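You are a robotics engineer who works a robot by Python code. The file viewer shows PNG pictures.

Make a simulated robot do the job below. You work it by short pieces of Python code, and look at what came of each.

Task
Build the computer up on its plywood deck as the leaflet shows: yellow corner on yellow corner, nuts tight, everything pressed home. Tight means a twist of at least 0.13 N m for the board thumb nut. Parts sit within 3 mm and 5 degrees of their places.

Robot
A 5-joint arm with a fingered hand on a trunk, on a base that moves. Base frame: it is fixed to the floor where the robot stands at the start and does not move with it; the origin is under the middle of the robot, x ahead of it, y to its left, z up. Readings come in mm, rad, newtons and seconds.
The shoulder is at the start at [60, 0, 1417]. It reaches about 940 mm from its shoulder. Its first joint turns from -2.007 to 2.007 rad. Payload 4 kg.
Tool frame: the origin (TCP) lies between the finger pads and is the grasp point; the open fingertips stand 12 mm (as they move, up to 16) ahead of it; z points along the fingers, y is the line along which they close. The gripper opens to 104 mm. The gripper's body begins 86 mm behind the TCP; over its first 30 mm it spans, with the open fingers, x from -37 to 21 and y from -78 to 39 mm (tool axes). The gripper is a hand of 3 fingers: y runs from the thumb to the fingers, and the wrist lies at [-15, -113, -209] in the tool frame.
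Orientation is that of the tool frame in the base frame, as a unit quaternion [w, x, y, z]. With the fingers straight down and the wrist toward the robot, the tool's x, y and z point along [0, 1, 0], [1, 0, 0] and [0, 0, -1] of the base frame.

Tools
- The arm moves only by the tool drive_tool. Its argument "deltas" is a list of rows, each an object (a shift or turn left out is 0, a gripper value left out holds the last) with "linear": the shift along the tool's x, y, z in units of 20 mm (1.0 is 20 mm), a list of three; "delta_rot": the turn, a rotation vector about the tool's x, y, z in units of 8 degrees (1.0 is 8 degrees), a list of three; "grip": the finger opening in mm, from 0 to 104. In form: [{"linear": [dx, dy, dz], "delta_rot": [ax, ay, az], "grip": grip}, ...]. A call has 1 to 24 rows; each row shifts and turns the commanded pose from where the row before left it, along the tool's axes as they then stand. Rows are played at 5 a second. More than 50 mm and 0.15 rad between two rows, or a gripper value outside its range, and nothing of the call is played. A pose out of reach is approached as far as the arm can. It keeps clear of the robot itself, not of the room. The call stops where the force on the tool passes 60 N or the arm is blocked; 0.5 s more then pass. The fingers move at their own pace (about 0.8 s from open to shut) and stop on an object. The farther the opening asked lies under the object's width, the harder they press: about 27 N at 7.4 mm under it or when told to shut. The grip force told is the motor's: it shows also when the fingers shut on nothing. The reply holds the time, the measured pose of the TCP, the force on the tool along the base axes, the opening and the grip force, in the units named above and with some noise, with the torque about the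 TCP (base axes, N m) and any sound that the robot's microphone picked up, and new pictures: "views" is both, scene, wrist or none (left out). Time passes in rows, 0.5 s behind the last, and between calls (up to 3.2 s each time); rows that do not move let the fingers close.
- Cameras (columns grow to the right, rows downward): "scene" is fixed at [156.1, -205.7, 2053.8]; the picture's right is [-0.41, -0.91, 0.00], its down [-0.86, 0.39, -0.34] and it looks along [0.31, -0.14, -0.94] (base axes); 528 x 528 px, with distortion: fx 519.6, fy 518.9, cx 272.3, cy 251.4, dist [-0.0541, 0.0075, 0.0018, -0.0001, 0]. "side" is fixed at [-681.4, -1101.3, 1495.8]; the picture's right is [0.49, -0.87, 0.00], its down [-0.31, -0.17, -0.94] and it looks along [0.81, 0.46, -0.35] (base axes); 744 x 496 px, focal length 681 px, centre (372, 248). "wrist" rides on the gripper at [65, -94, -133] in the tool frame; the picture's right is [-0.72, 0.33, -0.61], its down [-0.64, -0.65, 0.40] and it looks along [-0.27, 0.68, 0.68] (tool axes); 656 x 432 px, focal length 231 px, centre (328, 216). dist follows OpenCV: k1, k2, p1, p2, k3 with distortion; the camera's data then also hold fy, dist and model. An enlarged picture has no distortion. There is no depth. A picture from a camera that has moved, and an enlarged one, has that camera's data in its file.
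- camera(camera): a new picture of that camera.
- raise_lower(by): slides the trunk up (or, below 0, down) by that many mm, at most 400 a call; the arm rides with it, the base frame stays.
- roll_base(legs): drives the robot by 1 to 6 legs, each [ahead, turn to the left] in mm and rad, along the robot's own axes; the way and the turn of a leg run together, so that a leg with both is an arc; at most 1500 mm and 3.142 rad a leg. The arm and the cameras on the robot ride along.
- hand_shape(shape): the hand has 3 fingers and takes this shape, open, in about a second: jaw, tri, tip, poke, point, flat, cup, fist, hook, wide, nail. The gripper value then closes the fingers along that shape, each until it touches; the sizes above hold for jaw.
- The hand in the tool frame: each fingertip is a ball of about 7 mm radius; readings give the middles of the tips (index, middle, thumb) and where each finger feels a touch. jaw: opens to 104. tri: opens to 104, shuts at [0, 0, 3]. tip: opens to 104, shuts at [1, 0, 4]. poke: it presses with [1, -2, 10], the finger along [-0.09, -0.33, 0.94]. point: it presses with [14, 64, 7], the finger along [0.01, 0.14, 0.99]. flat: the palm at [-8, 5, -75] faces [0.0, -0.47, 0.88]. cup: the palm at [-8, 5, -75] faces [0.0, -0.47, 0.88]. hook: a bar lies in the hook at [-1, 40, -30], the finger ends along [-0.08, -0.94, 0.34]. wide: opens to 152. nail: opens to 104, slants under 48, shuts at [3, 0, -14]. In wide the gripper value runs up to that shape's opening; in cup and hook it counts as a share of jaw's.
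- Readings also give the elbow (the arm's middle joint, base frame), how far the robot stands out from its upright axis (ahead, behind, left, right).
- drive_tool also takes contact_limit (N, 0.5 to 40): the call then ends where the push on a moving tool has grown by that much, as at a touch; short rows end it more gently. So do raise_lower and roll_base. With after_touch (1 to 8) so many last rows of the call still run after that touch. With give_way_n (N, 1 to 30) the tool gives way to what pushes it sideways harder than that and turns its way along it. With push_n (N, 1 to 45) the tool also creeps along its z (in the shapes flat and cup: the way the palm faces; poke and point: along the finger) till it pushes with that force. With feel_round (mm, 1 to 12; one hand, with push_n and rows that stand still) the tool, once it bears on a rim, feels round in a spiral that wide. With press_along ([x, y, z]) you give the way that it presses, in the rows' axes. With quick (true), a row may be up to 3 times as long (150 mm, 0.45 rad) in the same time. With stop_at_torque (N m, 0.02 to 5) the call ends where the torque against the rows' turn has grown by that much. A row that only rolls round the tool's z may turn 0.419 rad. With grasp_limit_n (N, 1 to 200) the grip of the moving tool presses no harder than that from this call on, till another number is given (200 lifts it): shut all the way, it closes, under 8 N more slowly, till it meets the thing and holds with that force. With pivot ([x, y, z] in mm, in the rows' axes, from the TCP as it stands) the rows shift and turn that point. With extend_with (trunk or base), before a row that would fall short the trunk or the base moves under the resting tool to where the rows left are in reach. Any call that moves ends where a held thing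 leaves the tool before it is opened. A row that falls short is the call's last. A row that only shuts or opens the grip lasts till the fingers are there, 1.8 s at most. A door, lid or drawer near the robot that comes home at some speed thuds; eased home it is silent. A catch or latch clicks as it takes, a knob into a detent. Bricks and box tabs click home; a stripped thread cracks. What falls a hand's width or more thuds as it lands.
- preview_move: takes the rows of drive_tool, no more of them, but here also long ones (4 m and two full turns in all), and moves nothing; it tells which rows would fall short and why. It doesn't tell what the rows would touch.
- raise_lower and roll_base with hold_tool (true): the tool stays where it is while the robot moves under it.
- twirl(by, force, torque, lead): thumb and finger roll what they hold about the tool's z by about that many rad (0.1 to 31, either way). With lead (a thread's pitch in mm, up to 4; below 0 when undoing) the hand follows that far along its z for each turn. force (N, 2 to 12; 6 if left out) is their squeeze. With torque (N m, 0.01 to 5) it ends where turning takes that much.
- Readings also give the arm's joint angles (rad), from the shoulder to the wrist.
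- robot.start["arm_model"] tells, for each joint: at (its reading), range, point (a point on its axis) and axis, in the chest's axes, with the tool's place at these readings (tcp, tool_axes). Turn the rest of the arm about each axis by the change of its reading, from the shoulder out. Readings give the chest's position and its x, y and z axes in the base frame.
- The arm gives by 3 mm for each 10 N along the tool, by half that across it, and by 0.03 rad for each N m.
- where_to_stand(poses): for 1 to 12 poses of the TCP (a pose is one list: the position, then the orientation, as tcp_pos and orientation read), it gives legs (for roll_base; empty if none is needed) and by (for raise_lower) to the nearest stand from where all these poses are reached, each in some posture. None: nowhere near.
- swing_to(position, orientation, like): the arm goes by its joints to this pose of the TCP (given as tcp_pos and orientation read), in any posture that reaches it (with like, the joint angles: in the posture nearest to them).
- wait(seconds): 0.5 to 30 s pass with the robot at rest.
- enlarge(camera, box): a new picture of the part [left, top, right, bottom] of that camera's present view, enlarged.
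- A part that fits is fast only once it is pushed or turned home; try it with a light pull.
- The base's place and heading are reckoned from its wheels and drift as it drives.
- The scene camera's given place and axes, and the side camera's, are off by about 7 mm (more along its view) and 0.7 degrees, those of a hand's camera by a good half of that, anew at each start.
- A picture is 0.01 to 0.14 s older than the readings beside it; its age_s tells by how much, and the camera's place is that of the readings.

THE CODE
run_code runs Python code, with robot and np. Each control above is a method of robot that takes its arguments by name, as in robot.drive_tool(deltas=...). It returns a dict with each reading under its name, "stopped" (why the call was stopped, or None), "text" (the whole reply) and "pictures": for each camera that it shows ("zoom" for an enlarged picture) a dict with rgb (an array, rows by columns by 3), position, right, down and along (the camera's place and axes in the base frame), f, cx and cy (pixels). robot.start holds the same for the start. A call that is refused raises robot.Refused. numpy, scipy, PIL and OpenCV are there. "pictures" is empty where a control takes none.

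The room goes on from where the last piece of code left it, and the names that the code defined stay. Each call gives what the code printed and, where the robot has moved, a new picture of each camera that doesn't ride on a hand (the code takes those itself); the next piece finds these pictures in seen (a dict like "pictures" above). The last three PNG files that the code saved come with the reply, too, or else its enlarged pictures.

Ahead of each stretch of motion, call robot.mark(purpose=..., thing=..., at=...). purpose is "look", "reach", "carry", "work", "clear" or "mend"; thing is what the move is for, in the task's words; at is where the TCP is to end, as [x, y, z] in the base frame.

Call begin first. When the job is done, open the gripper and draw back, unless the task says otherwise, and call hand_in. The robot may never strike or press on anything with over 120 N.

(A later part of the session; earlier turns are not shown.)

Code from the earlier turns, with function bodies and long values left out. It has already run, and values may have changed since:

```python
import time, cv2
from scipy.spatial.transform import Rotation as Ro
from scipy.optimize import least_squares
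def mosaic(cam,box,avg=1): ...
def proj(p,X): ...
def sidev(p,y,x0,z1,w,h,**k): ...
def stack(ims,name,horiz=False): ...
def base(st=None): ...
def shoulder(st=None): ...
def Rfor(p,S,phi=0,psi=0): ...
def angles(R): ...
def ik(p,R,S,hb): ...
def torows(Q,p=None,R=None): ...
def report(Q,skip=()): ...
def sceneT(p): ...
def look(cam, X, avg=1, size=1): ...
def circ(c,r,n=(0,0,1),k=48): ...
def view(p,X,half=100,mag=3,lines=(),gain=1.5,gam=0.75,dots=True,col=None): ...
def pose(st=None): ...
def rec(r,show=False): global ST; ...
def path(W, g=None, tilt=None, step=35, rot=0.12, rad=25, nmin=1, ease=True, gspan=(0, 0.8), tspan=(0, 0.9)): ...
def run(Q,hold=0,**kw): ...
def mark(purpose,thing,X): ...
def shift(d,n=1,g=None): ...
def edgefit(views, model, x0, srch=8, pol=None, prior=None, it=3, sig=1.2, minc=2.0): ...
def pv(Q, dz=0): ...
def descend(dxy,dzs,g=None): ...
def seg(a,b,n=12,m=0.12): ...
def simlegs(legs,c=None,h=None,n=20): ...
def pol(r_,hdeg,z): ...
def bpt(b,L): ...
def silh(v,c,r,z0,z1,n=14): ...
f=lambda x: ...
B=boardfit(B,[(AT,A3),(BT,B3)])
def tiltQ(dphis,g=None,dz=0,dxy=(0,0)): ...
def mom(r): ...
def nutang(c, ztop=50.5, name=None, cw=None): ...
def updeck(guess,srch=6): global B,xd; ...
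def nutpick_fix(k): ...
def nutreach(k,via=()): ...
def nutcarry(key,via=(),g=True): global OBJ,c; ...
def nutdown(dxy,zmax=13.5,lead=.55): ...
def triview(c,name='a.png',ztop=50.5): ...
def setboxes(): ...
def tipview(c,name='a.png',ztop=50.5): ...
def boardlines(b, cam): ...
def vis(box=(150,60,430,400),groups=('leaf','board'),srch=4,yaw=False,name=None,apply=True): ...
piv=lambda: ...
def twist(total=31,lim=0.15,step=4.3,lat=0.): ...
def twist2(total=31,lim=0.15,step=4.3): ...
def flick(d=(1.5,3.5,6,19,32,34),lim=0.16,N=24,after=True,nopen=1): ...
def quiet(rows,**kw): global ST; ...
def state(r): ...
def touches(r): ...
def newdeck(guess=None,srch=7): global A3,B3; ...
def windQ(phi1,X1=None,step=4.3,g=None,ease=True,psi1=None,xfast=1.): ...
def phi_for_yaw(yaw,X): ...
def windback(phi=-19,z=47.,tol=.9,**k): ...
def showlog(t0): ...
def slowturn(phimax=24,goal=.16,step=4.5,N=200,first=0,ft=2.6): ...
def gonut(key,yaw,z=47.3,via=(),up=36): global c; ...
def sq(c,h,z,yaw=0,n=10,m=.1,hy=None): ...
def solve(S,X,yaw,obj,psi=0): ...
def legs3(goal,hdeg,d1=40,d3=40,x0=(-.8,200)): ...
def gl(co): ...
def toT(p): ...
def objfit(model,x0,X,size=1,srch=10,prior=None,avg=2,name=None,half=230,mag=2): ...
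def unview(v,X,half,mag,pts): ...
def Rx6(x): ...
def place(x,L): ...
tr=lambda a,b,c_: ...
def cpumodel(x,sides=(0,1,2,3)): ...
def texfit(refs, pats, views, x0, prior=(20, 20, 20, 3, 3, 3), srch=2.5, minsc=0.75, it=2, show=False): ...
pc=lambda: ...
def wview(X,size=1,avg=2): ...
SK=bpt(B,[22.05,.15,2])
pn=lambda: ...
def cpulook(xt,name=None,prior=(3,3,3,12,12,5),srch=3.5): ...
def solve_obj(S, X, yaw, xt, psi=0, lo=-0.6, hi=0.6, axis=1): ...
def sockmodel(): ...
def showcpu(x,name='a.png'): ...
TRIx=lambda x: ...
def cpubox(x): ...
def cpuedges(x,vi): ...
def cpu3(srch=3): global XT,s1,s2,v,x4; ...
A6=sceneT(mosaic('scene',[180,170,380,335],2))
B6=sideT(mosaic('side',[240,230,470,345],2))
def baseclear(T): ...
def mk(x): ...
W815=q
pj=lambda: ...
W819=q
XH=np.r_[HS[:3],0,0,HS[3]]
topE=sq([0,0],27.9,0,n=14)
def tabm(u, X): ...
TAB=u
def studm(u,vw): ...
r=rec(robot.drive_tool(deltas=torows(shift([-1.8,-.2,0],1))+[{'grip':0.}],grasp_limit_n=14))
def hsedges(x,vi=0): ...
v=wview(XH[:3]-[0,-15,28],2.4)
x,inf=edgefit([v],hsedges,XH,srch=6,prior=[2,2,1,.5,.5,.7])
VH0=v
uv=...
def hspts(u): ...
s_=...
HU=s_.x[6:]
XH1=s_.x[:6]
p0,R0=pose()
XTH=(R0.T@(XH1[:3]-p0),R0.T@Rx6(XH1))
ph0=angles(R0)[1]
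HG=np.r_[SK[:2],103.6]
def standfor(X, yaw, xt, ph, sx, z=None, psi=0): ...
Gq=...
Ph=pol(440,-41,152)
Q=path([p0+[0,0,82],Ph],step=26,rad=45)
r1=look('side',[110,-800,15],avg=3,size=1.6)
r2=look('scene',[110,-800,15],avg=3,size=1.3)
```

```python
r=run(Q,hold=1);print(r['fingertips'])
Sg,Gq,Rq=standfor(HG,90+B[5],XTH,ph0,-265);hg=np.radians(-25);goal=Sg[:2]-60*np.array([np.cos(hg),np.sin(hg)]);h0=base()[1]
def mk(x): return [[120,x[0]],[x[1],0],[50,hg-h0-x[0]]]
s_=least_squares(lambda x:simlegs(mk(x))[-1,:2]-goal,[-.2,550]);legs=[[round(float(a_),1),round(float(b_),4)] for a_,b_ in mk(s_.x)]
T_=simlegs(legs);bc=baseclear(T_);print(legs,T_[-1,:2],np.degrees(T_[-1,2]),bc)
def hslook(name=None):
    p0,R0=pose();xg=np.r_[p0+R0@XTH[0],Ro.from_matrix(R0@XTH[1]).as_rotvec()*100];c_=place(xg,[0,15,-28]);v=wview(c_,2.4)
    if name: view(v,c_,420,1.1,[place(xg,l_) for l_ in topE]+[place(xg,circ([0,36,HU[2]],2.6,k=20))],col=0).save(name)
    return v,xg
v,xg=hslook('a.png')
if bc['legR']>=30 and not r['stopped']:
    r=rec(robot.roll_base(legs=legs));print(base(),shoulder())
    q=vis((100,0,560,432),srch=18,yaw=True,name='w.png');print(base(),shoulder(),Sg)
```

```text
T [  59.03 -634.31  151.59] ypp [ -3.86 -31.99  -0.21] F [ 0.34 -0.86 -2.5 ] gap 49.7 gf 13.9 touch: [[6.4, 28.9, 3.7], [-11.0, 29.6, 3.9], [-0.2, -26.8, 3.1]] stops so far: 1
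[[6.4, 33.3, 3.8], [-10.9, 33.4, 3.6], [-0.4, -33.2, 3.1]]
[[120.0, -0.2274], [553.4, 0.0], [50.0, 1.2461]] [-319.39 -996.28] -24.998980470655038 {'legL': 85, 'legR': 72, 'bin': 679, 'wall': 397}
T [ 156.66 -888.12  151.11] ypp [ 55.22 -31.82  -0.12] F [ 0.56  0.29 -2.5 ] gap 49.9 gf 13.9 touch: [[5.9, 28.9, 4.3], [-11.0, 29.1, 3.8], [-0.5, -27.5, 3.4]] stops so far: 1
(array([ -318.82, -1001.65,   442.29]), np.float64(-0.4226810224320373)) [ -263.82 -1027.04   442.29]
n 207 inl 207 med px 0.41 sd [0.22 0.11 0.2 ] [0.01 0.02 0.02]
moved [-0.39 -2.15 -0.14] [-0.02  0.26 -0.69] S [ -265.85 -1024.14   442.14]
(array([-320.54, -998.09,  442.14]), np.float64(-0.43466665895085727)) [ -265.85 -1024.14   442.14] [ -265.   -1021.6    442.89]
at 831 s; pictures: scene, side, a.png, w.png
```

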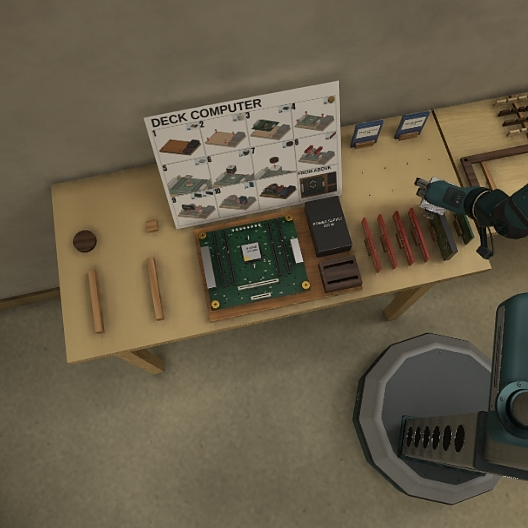

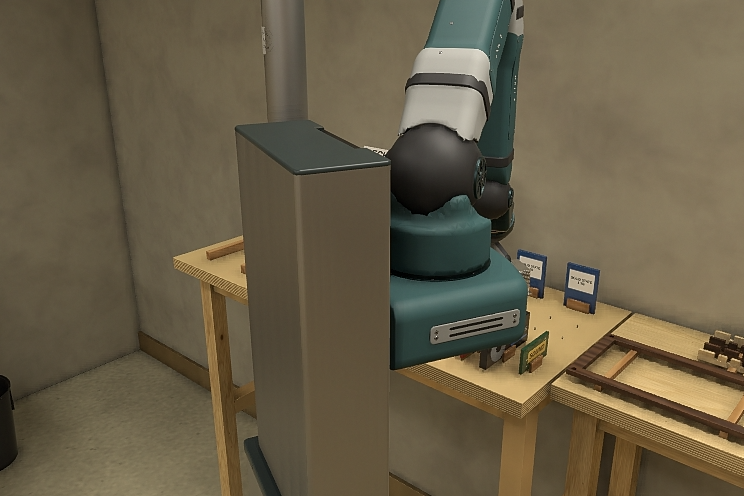

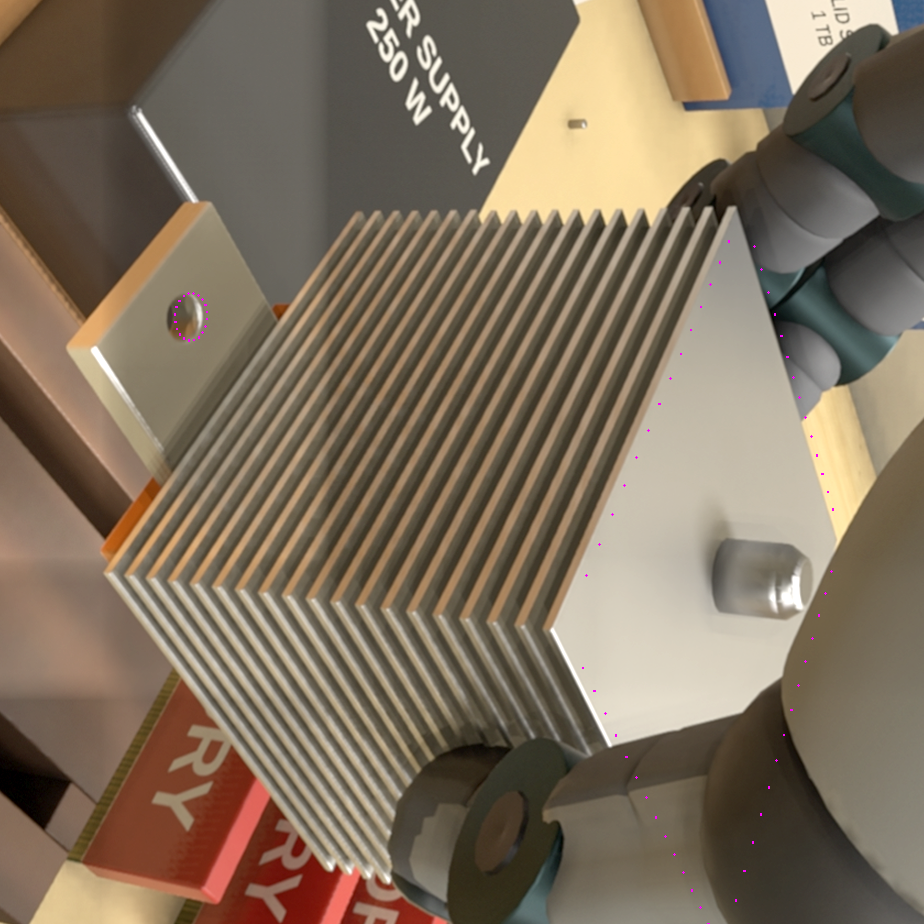

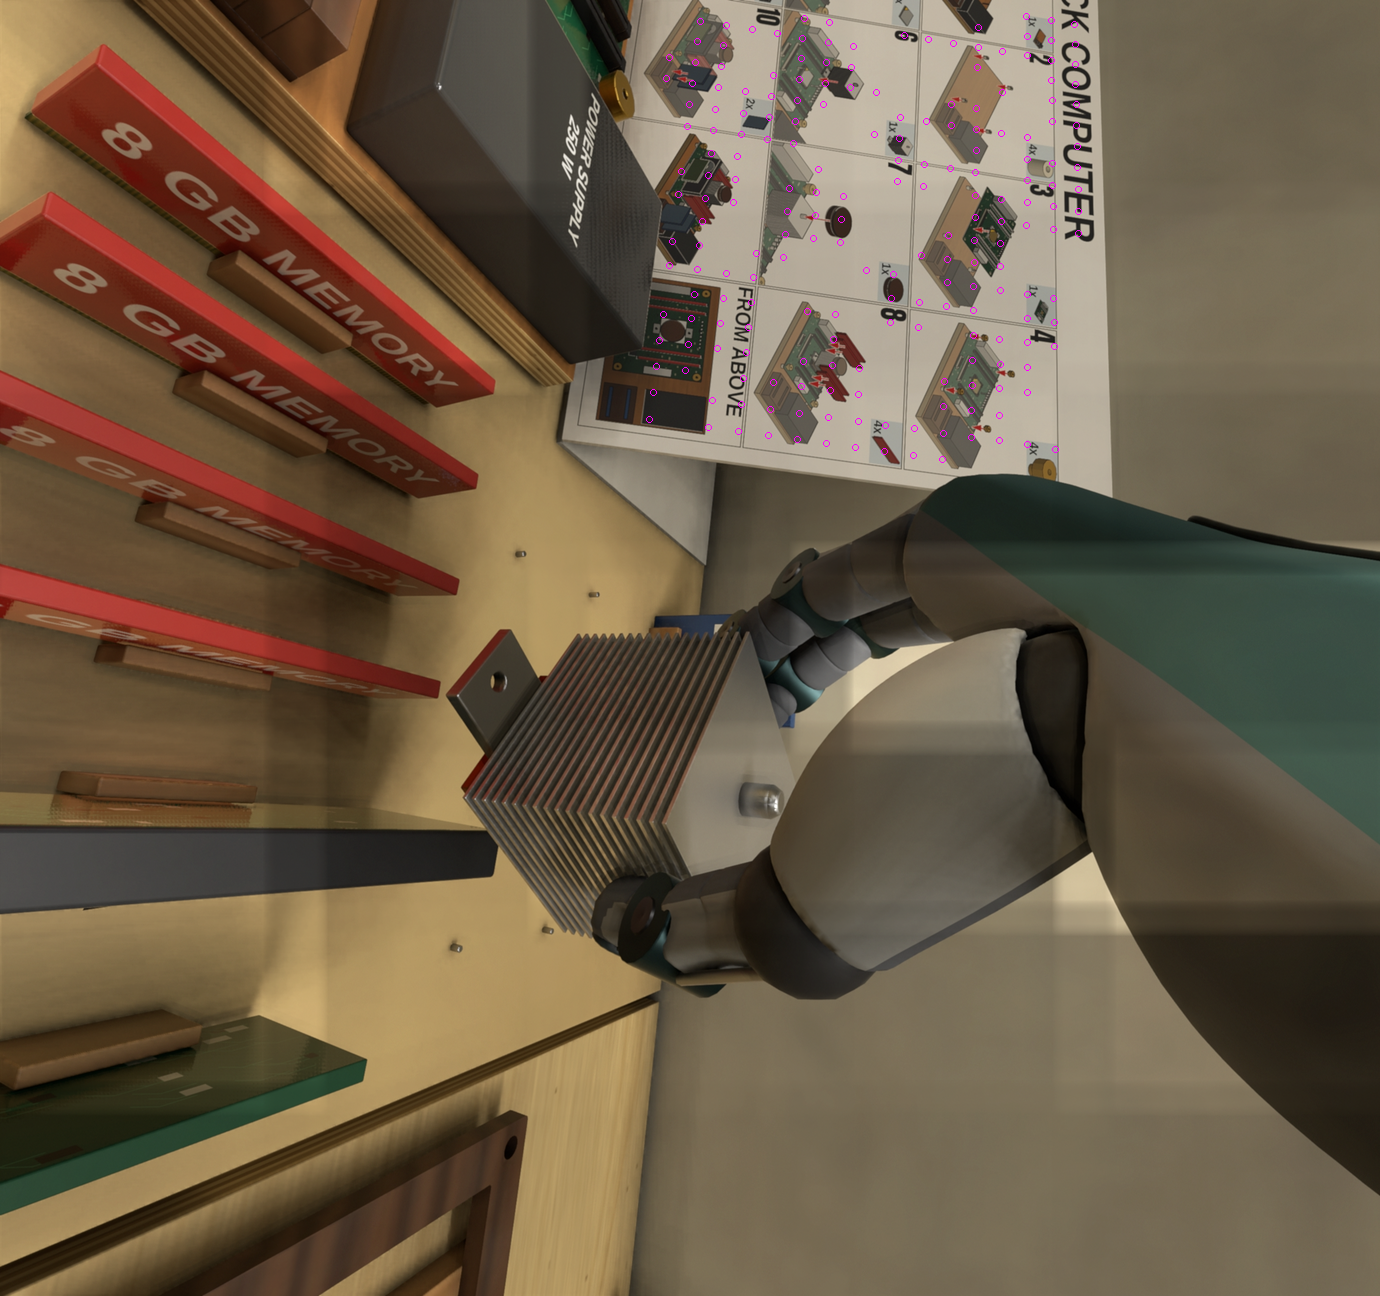

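```python
W831=q;A831=sceneT(mosaic('scene',[180,170,380,335],2))
HP=hspts(HU)
def hsedges(x,vi=0):
    hh,zb,zt=HU
    L=[seg([hh,hh,0],[hh,-4,0],10,.1),seg([-hh,hh,0],[-hh,12,0],6,.1),seg([hh,hh,zb],[hh-8,hh,zb],4,.2),seg([-hh,hh,zb],[-hh,-hh,zb],14,.1),seg([-hh,hh,zb],[-hh+5,hh,zb],3,.2),
       seg([-12,43,zt-4],[12,43,zt-4],10),seg([12,43,zt],[12,31,zt],6),seg([-12,43,zt-4],[-12,33,zt-4],6),circ([0,36,zt],2.7,k=20)]
    return [place(x,l_) for l_ in L]
def track(ref,xr,v,xg,pts,hf=14,sr=16):
    # corner patches of the reference picture found again in a picture from nearly the same place in the hand
    g0=cv2.GaussianBlur(cv2.cvtColor(ref['rgb'],cv2.COLOR_RGB2GRAY).astype(np.float32),(0,0),1);g1=cv2.GaussianBlur(cv2.cvtColor(v['rgb'],cv2.COLOR_RGB2GRAY).astype(np.float32),(0,0),1)
    gm=lambda g:np.sqrt(np.hypot(cv2.Sobel(g,cv2.CV_32F,1,0),cv2.Sobel(g,cv2.CV_32F,0,1)));g0=gm(g0);g1=gm(g1);out=[]
    for P_ in pts:
        a_=proj(ref,place(xr,P_));b_=proj(v,place(xg,P_))
        t=cv2.getRectSubPix(g0,(2*hf+1,2*hf+1),tuple(map(float,a_)));s=cv2.getRectSubPix(g1,(2*(hf+sr)+1,)*2,tuple(map(float,b_)))
        m=cv2.matchTemplate(s,t,cv2.TM_CCOEFF_NORMED);j,i=np.unravel_index(m.argmax(),m.shape)
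        if 0<i<2*sr and 0<j<2*sr:
            dx=(m[j,i-1]-m[j,i+1])/(2*(m[j,i-1]-2*m[j,i]+m[j,i+1]));dy=(m[j-1,i]-m[j+1,i])/(2*(m[j-1,i]-2*m[j,i]+m[j+1,i]))
            out.append((P_,b_+[i+dx-sr,j+dy-sr],m.max()))
    return out
def hsfit(name=None):
    global XTH
    v,xg=hslook();o=[o_ for o_ in track(VH0,XH1,v,xg,list(HP)+[np.array([0,0,4.])]) if o_[2]>.5]
    Rg=Rx6(xg);mkx=lambda y:np.r_[xg[:3]+y[:3],Ro.from_matrix(Ro.from_rotvec(y[3:]/100).as_matrix()@Rg).as_rotvec()*100]
    s_=least_squares(lambda y:np.r_[np.concatenate([(proj(v,place(mkx(y),P_))-uv)/.7 for P_,uv,_ in o]),y/[2,2,2,3,3,1]],np.zeros(6),loss='soft_l1');x=mkx(s_.x)
    p0,R0=pose();XTH=(R0.T@(x[:3]-p0),R0.T@Rx6(x));print('n',len(o),'change',s_.x,'res',abs(s_.fun[:-6]).max().round(1),'ypr',Ro.from_matrix(Rx6(x)).as_euler('ZYX',degrees=True))
    im=view(v,place(x,[0,15,-28]),420,1.1,hsedges(x),col=0)
    if name: im.save(name)
    return v,x,im
v,x,im=hsfit('a.png')
U0=np.r_[bpt(B,[58.05,.15,0])[:2],bpt(B,[-13.95,.15,0])[:2]];print(U0)
stack([view(vw,np.r_[U0[2*i:2*i+2],47],int(26*vw['f']/np.linalg.norm(np.r_[U0[2*i:2*i+2],47]-vw['position'])/2),230/(26*vw['f']/np.linalg.norm(np.r_[U0[2*i:2*i+2],47]-vw['position'])),silh(vw,U0[2*i:2*i+2],2,35.6,57.6)+[circ([*U0[2*i:2*i+2],35.6],2,k=16)],col=0) for vw in (A6,B6,W815,W705) for i in (0,1)],'b.png',True)
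```

```text
n 10 change [-0.11 -0.29 -0.62 -0.17 -0.47 -0.31] res 22.2 ypr [54.3  -0.49 -0.42]
[ 189.85 -462.01  117.85 -461.36]
at 831 s; pictures: a.png, b.png
```

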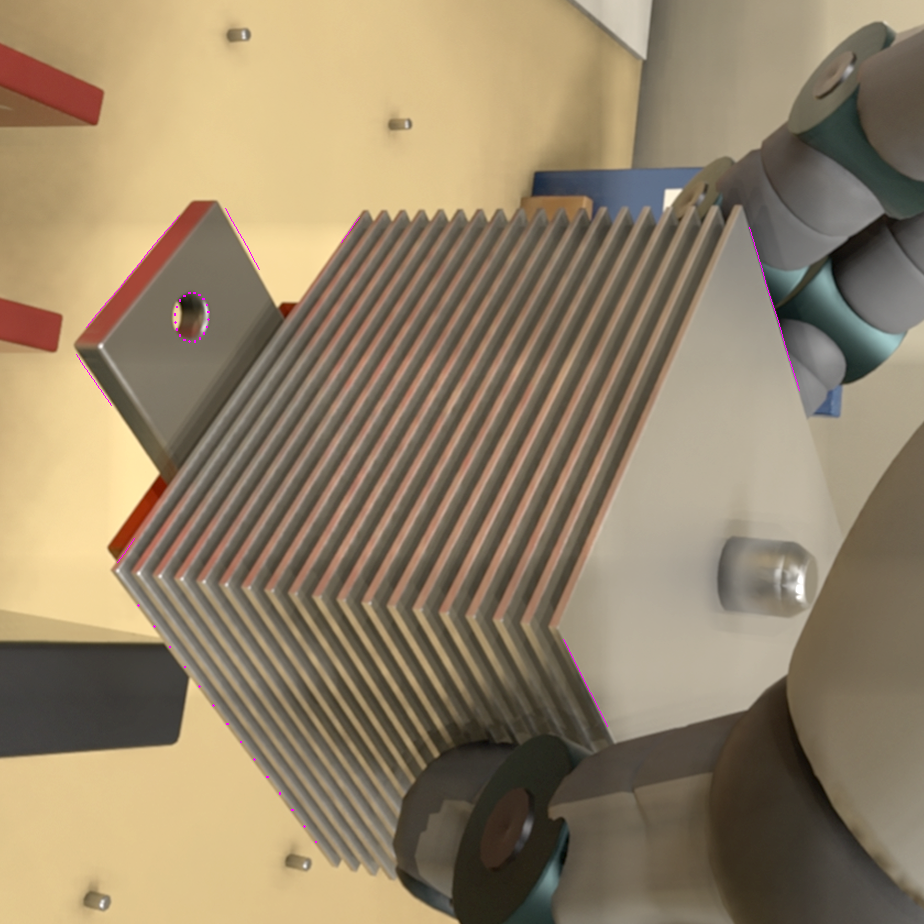

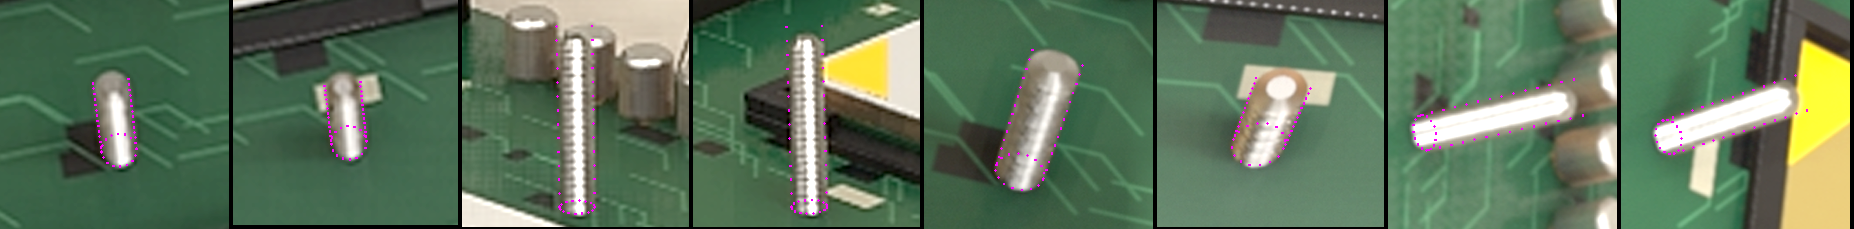

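```python
HST=U0.reshape(2,2);S=shoulder()
ph2,G2,R2=solve_obj(S,HG,90+B[5],XTH,lo=-1,hi=0,axis=0);print(np.degrees(ph2),G2,Ro.from_matrix(R2@XTH[1]).as_euler('ZYX',degrees=True))
mark('carry','heat sink',G2)
Q=path([G2+[0,0,50],G2+[0,0,16.5]],tilt=(ph2,0),step=32,rad=40);print(len(Q),pv(Q));print(np.array([q_[0] for q_ in Q[-6:]]).round())
r=run(Q,hold=2)
q=vis((100,0,560,432),srch=5,name='w.png')
def hscheck():
    v,x,im=hsfit();s1=look('scene',place(x,[0,0,-20]),avg=3)
    Hh=place(x,[(0,-36,HU[2]-4),(0,36,HU[2]-4)]);print('holes off',Hh[:,:2]-HST,'z over tips',Hh[:,2]-56.6,'top',x[:3]-HG)
    L=sum([silh(v,h_,2,35.6,56.6) for h_ in HST],[]);c_=np.r_[HST[1],58]
    stack([view(v,c_,130,3.4,[place(x,circ([0,36,HU[2]],2.7,k=20)),place(x,circ([0,36,HU[2]-4],2.5,k=20))]+L),view(s1,place(x,[0,0,-20]),150,3,[place(x,l_) for l_ in topE]+[place(x,circ([0,36,HU[2]],2.7,k=20))],col=0)],'a.png',True)
    return v,x,s1
v,x,s1=hscheck()
```

```text
-31.942222085456777 [ 151.1  -462.34   90.98] [89.48 -0.37 -0.54]
16 every row is in reach
[[ 152. -565.  143.]
 [ 152. -534.  143.]
 [ 152. -504.  142.]
 [ 151. -473.  137.]
 [ 151. -462.  118.]
 [ 151. -462.  107.]]
T [ 151.55 -462.99  107.2 ] ypp [ 89.68 -31.93   0.02] F [ 0.16  0.33 -1.  ] gap 49.8 gf 14.4 mean force: [-0.08, 0.07, -2.26] touch: [[5.0, 27.6, 4.0], [-10.6, 28.6, 4.2], [0.4, -28.0, 3.0]] stops so far: 1
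n 81 inl 81 med px 0.59 sd [0.06 0.12 0.1 ] [0.02 0.02 0.02]
moved [ 0.63  1.06 -0.49] [-0.3   0.31 -0.  ] S [ -264.81 -1022.46   441.66]
n 9 change [ 0.85  0.46 -0.86  0.96  0.94  2.47] res 11.0 ypr [90.86 -0.9   0.01]
holes off [[1.9  2.66]
 [1.9  0.93]] z over tips [3.59 3.6 ] top [ 1.93  0.88 14.88]
at 835 s; pictures: scene, side, w.png, a.png
```

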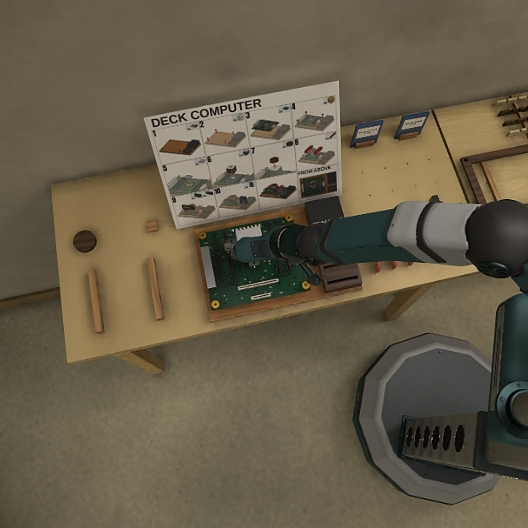

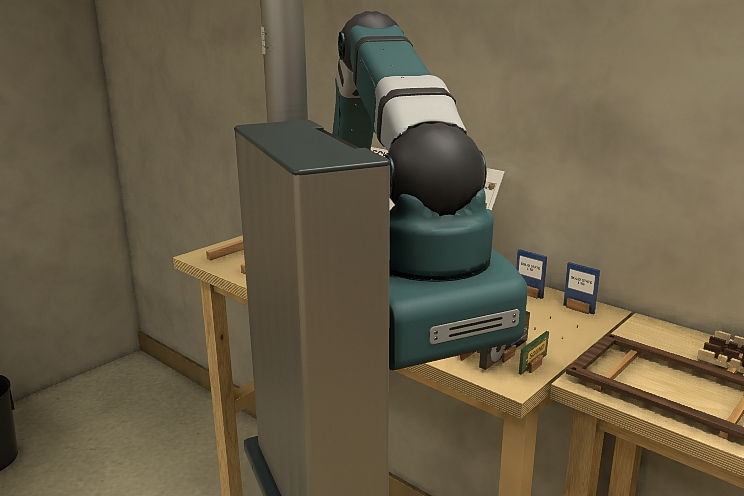

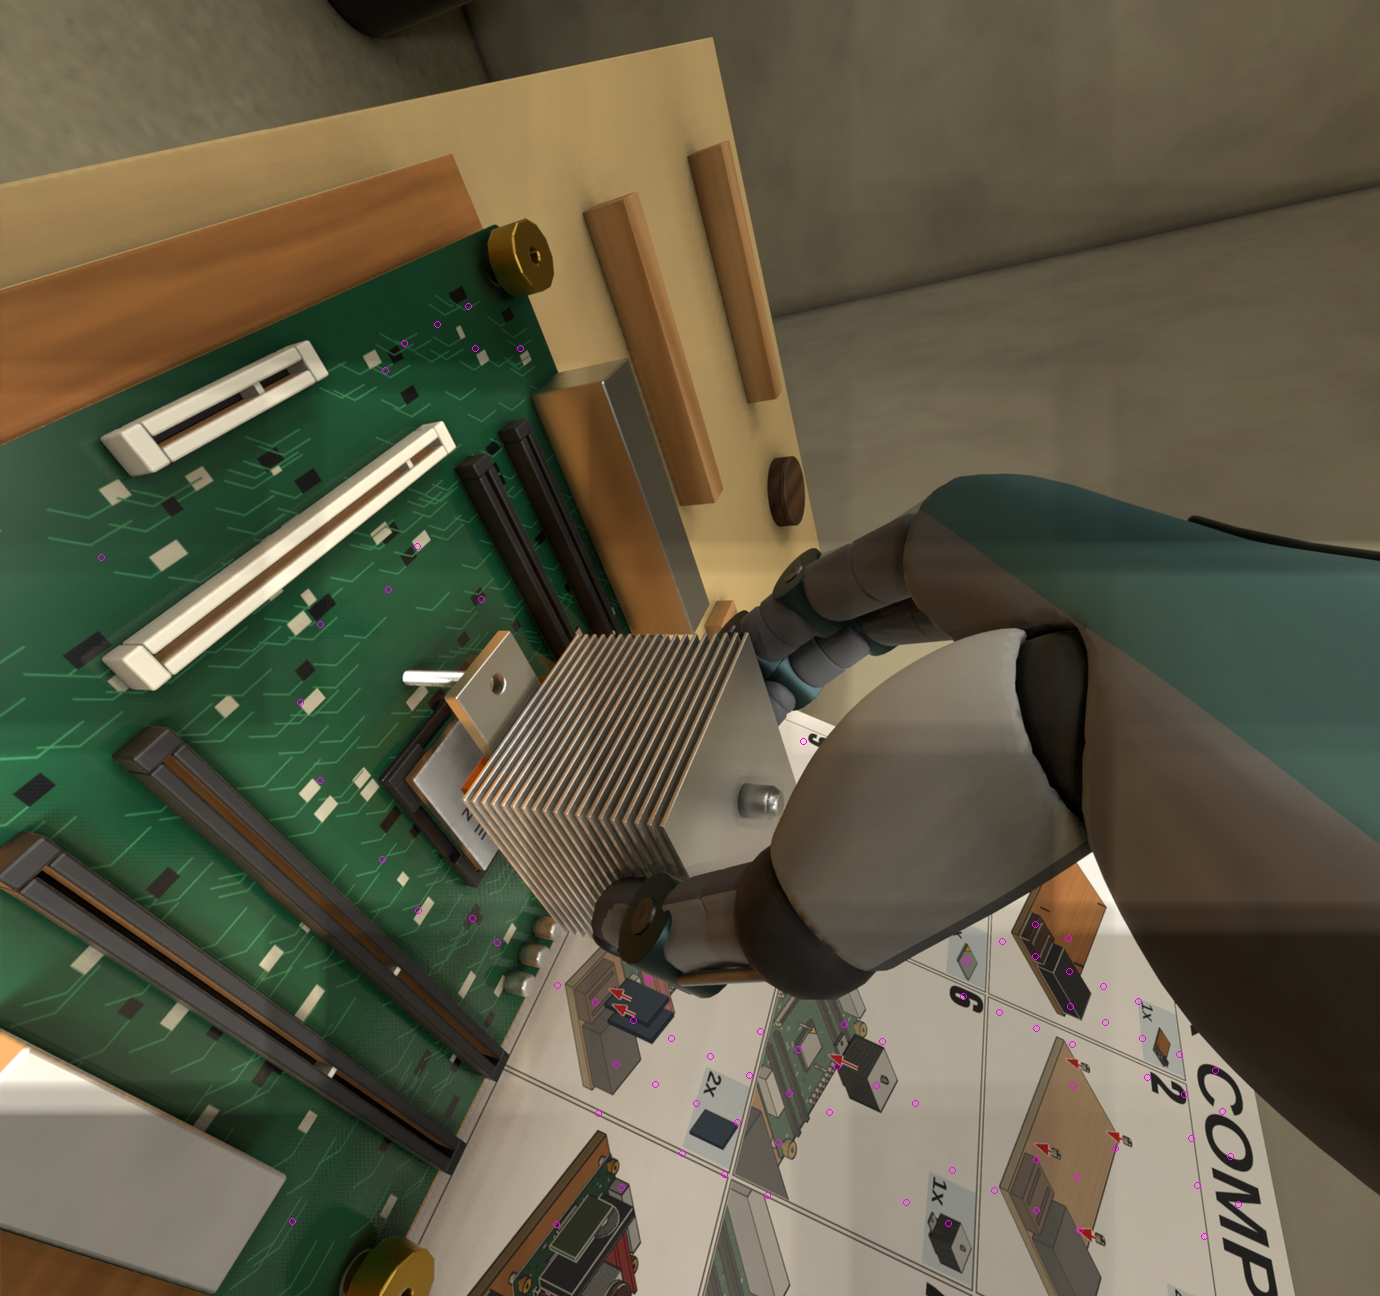

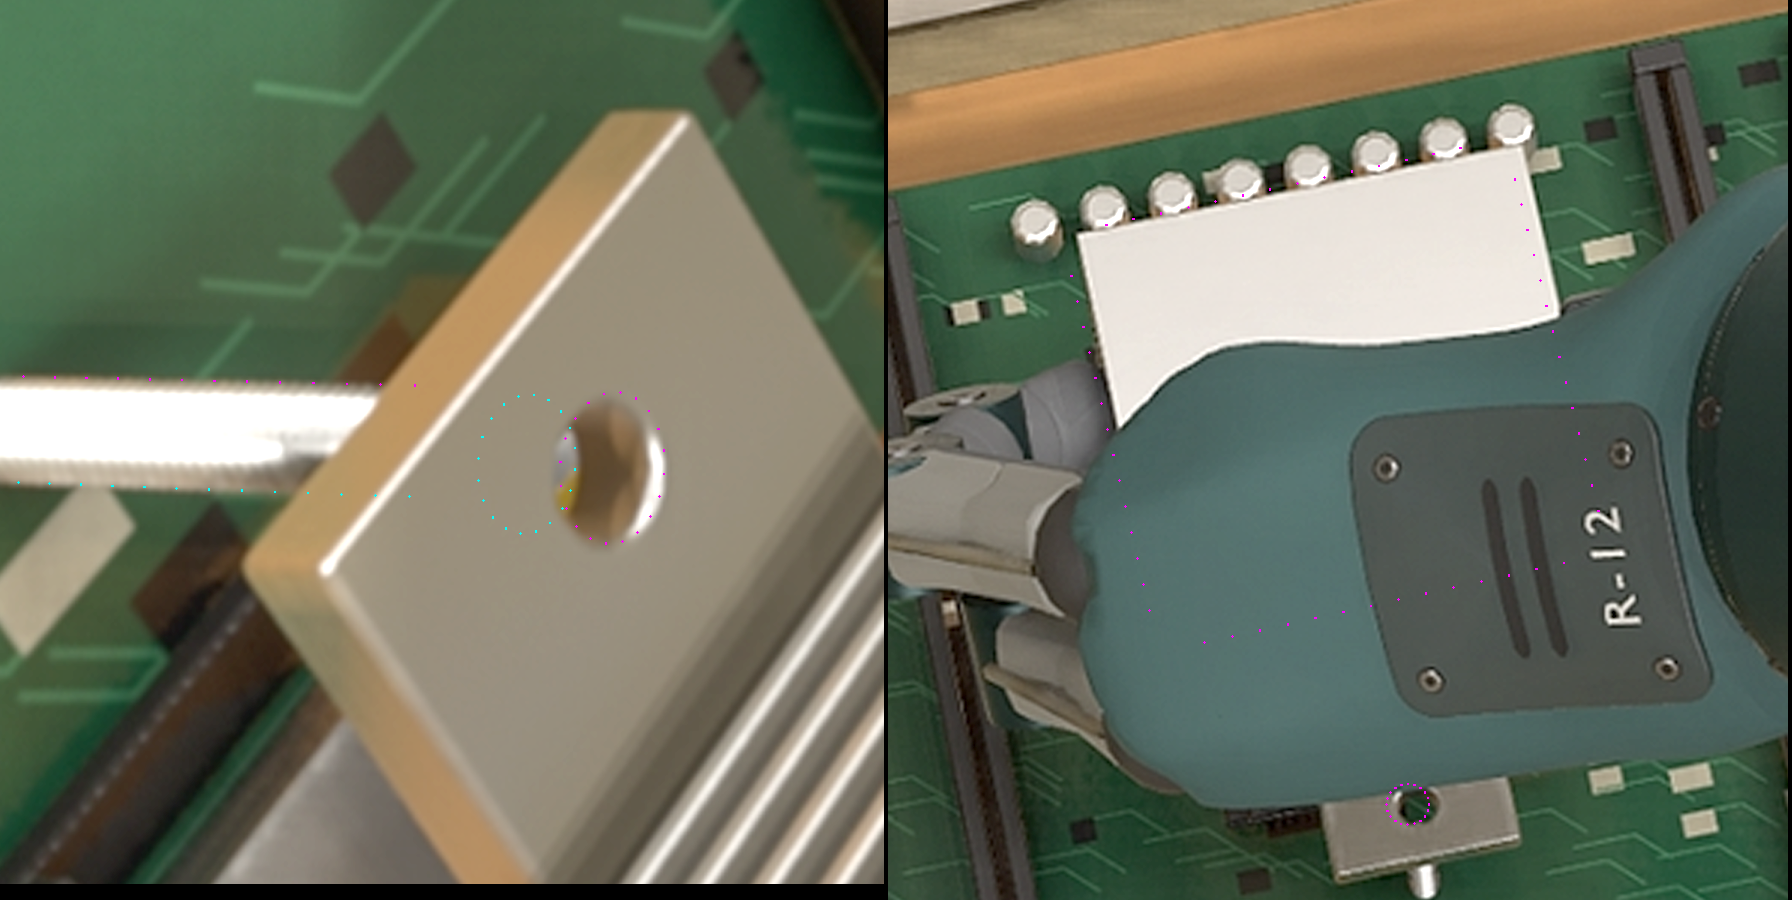

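```python
def hsedges2(x,vi):
    hh,zb,zt=HU;hh=27.95
    if vi==0: return hsedges(x)
    L=[seg([hh,-hh,0],[-hh,-hh,0],20,.05),seg([hh,-hh,0],[hh,-8,0],10,.1),seg([-hh,-hh,0],[-hh,-10,0],10,.1),seg([-12,43,zt-4],[12,43,zt-4],12)[[0,1,2,3,8,9,10,11]],seg([12,43,zt],[12,35,zt],6),seg([-12,43,zt],[-12,36,zt],6),circ([0,36,zt],2.6,k=20)]
    return [place(x,l_) for l_ in L]
def fit6(views,model,xg,prior=(3,3,3,3,3,3),srch=5,**k):
    Rg=Rx6(xg);mkx=lambda y:np.r_[xg[:3]+y[:3],Ro.from_matrix(Ro.from_rotvec(y[3:]/100).as_matrix()@Rg).as_rotvec()*100]
    y,inf=edgefit(views,lambda y,vi:model(mkx(y),vi),np.zeros(6),srch=srch,prior=np.array(prior),**k);return mkx(y),inf
def hscheck(x0=None,name='a.png'):
    global XTH
    p0,R0=pose();xg=np.r_[p0+R0@XTH[0],Ro.from_matrix(R0@XTH[1]).as_rotvec()*100] if x0 is None else x0
    v=wview(place(xg,[0,15,-28]),2.4);s1=look('scene',place(xg,[0,0,-20]),avg=3)
    x,inf=fit6([v,s1],hsedges2,xg,srch=5);XTH=(R0.T@(x[:3]-p0),R0.T@Rx6(x))
    Hh=place(x,[(0,-36,HU[2]-4),(0,36,HU[2]-4)]);print(inf,'ypr',Ro.from_matrix(Rx6(x)).as_euler('ZYX',degrees=True),'holes off (back, front)',Hh[:,:2]-HST,'z over tips',Hh[:,2]-56.6,'top',x[:3]-HG)
    stack([view(v,place(x,[0,15,-28]),420,1.1,hsedges2(x,0)+silh(v,HST[1],2,35.6,56.6),col=0),view(s1,place(x,[0,0,-20]),150,3,hsedges2(x,1),col=0)],name,True)
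    return x,Hh[:,:2]-HST
x,e_=hscheck(x)
```

```text
(145, 117, 0.45) ypr [89.94 -0.53 -0.85] holes off (back, front) [[ 1.65  0.51]
 [ 1.65 -0.05]] z over tips [5.15 4.09] top [ 0.79 -0.31 15.9 ]
at 835 s; pictures: a.png
```

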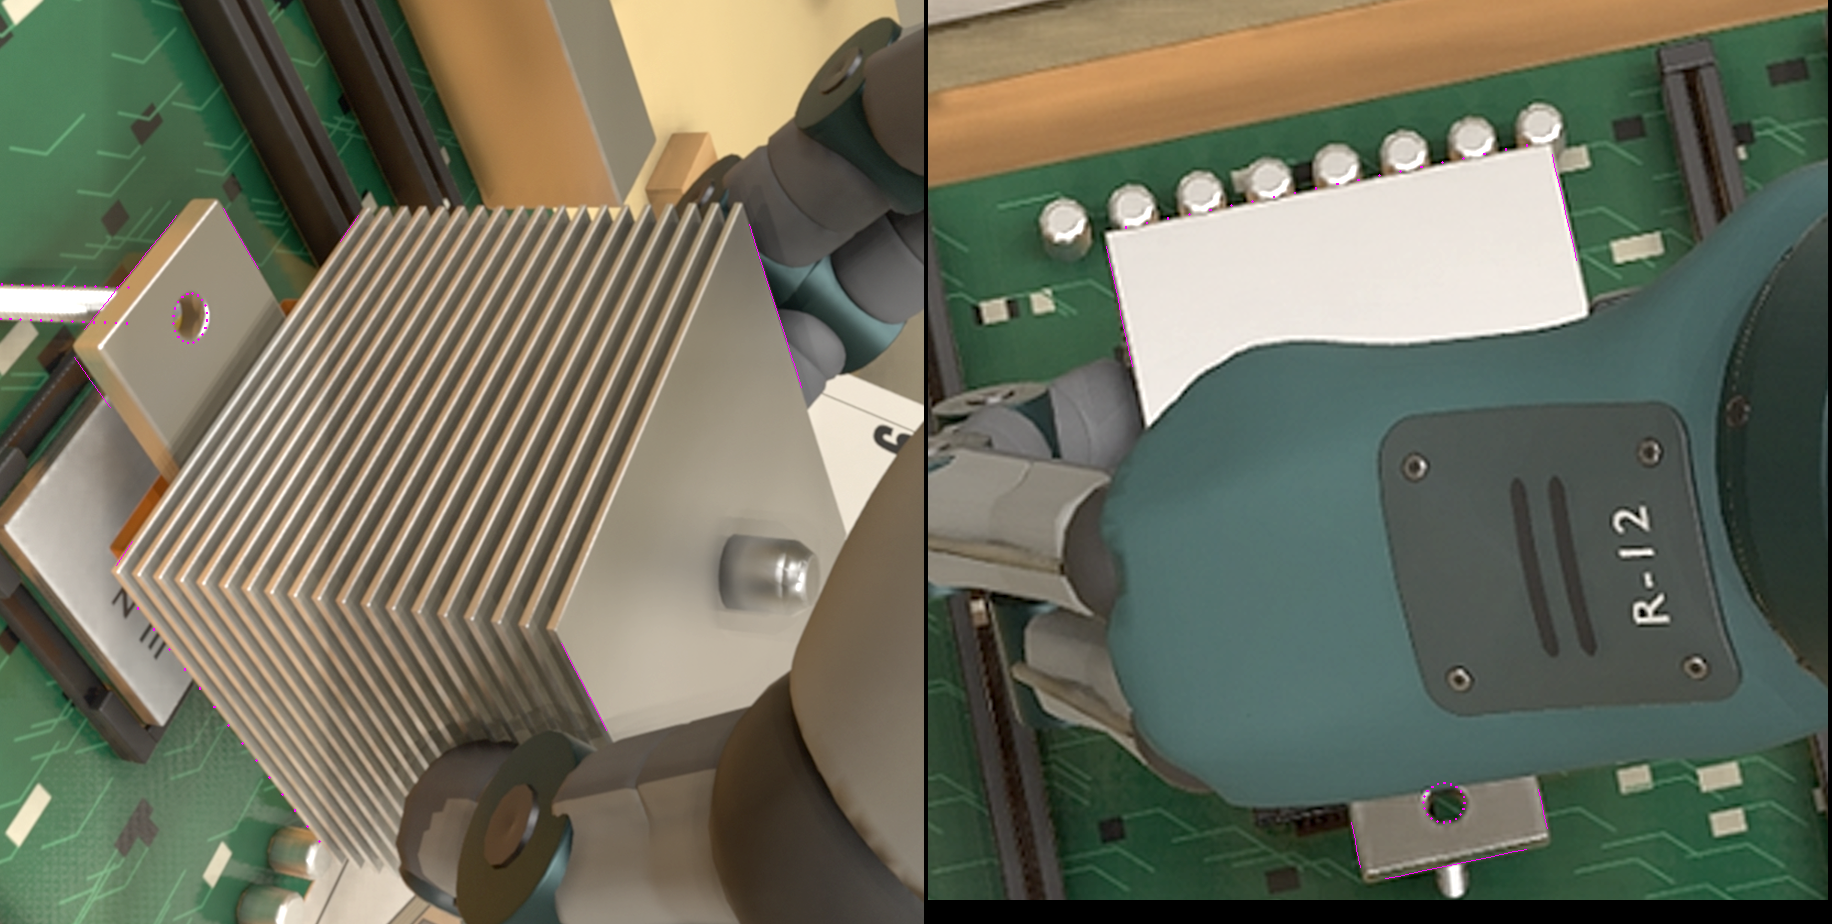

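```python
r=run(descend(-e_.mean(0),[1.5,3.0]),hold=1);q=vis((100,0,560,432),srch=3);x,e_=hscheck()
```

```text
T [ 151.11 -462.1   103.94] ypp [ 89.66 -31.86  -0.03] F [ 0.07 -0.49 -2.8 ] gap 49.8 gf 13.7 touch: [[6.6, 27.7, 4.1], [-10.5, 28.5, 3.7], [0.8, -28.6, 3.2]] stops so far: 1
n 81 inl 81 med px 0.54 sd [0.06 0.12 0.1 ] [0.02 0.02 0.02]
moved [-0.55  0.41  0.31] [-0.16  0.25  0.04] S [ -265.43 -1022.09   441.96]
(143, 116, 0.36) ypr [89.75 -0.55 -1.07] holes off (back, front) [[0.01 0.65]
 [0.03 0.33]] z over tips [2.85 1.5 ] top [-1.07 -0.06 13.46]
at 836 s; pictures: scene, side, a.png
```

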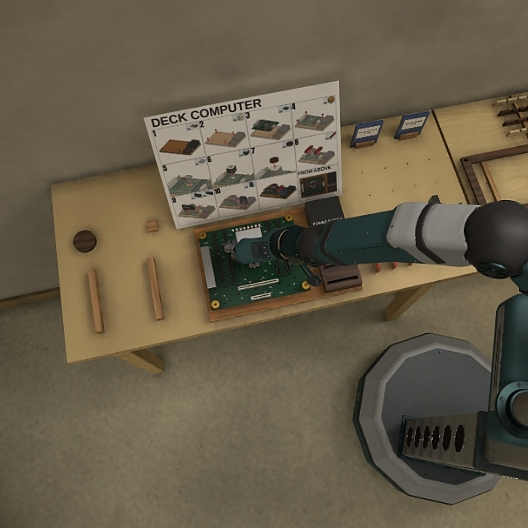

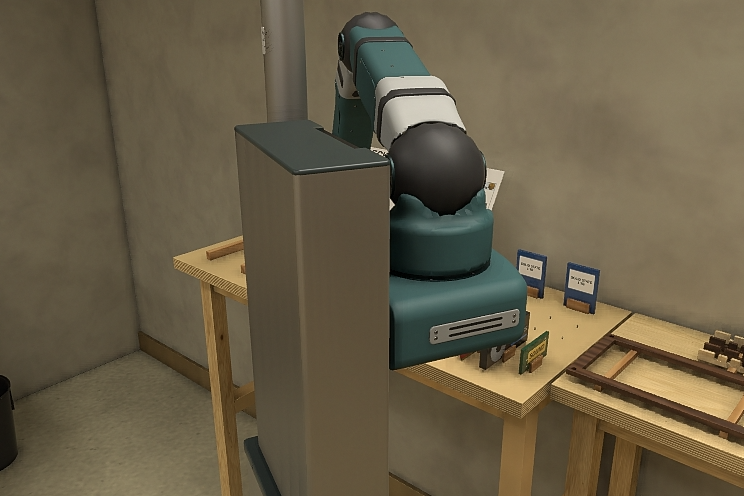

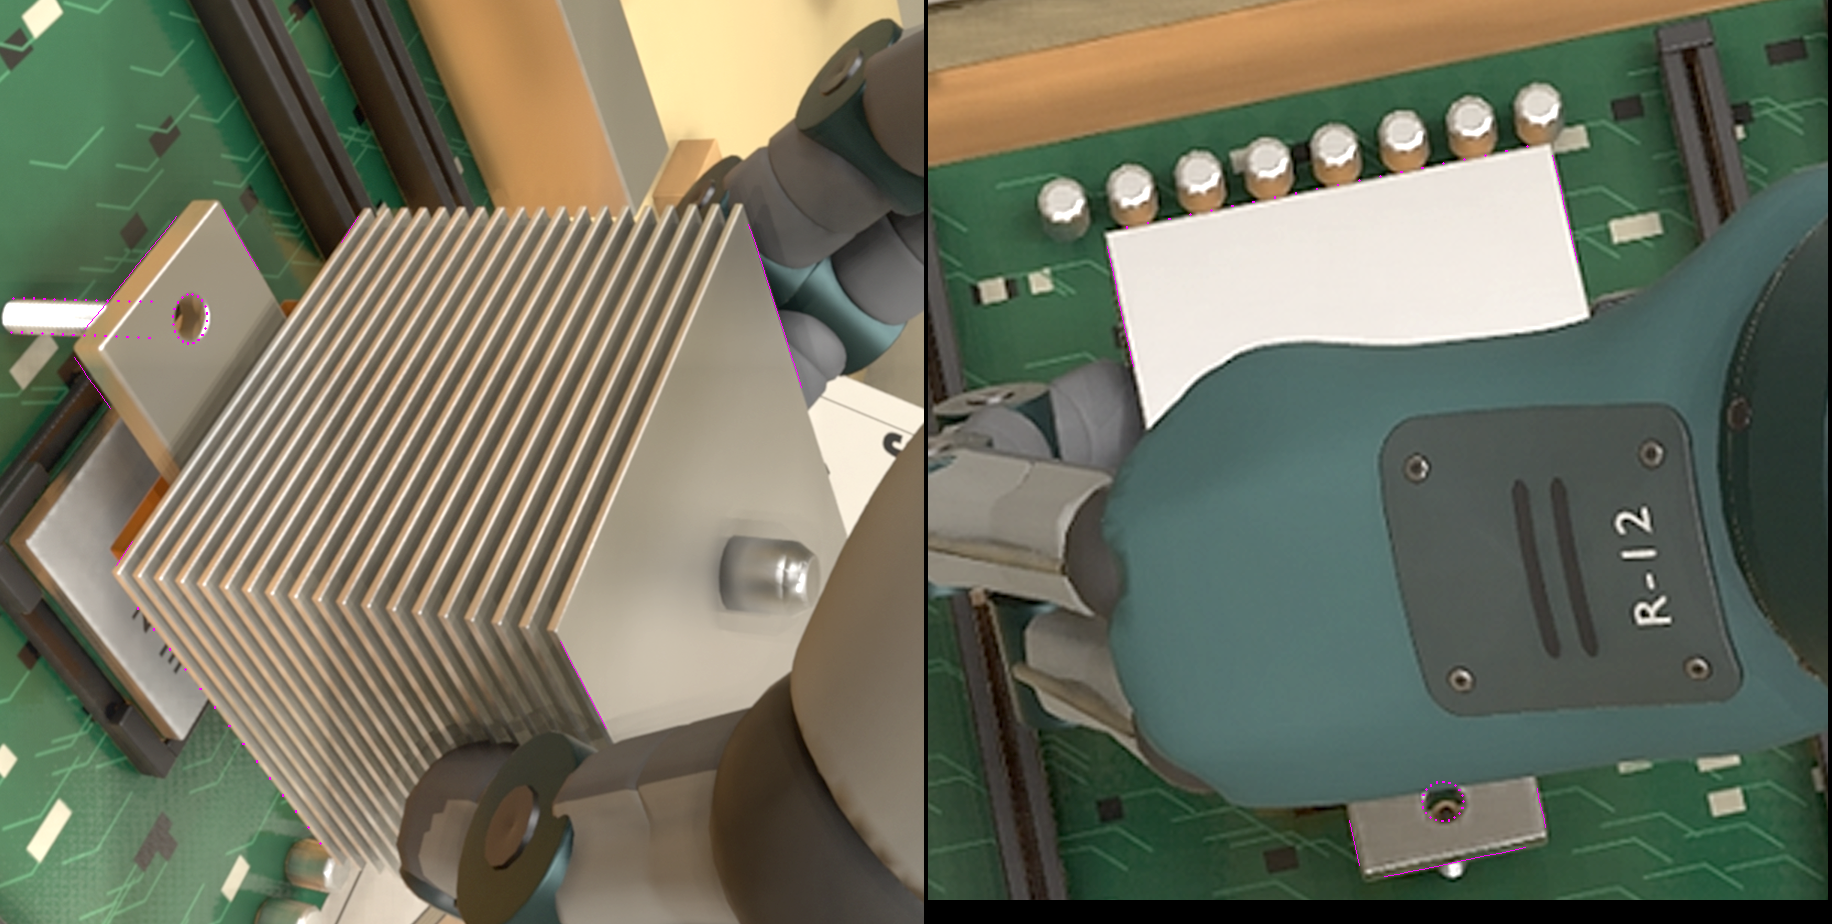

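```python
mark('work','heat sink',pose()[0]-[0,0,13.5])
r=run(descend([0,-.4],[1.5,3.5,6,9,12,14,16,18]),contact_limit=9);q=vis((100,0,560,432),srch=3);x,e_=hscheck()
```

```text
T [ 150.88 -461.35   93.64] ypp [ 89.65 -32.09  -0.35] F [ 1.03 -0.15  1.2 ] gap 44.1 gf 13.6 touch: [[4.3, 29.2, 4.1], [-10.9, 29.1, 4.0], [0.3, -26.3, 3.6]] heard: snap stops so far: 1 stopped in row 8: the force on the tool changed by as much as was asked; the commanded pose now lies on the row's line, as far along as the tool got
n 80 inl 80 med px 0.56 sd [0.06 0.12 0.1 ] [0.02 0.02 0.02]
moved [ 0.17 -0.65 -0.38] [-0.15  0.27 -0.03] S [ -265.38 -1023.01   441.48]
(107, 93, 0.36) ypr [89.36 -0.9  -2.  ] holes off (back, front) [[1.24 0.71]
 [1.28 0.9 ]] z over tips [ -7.97 -10.49] top [-0.79 -0.09  2.02]
at 838 s; pictures: scene, side, a.png
```

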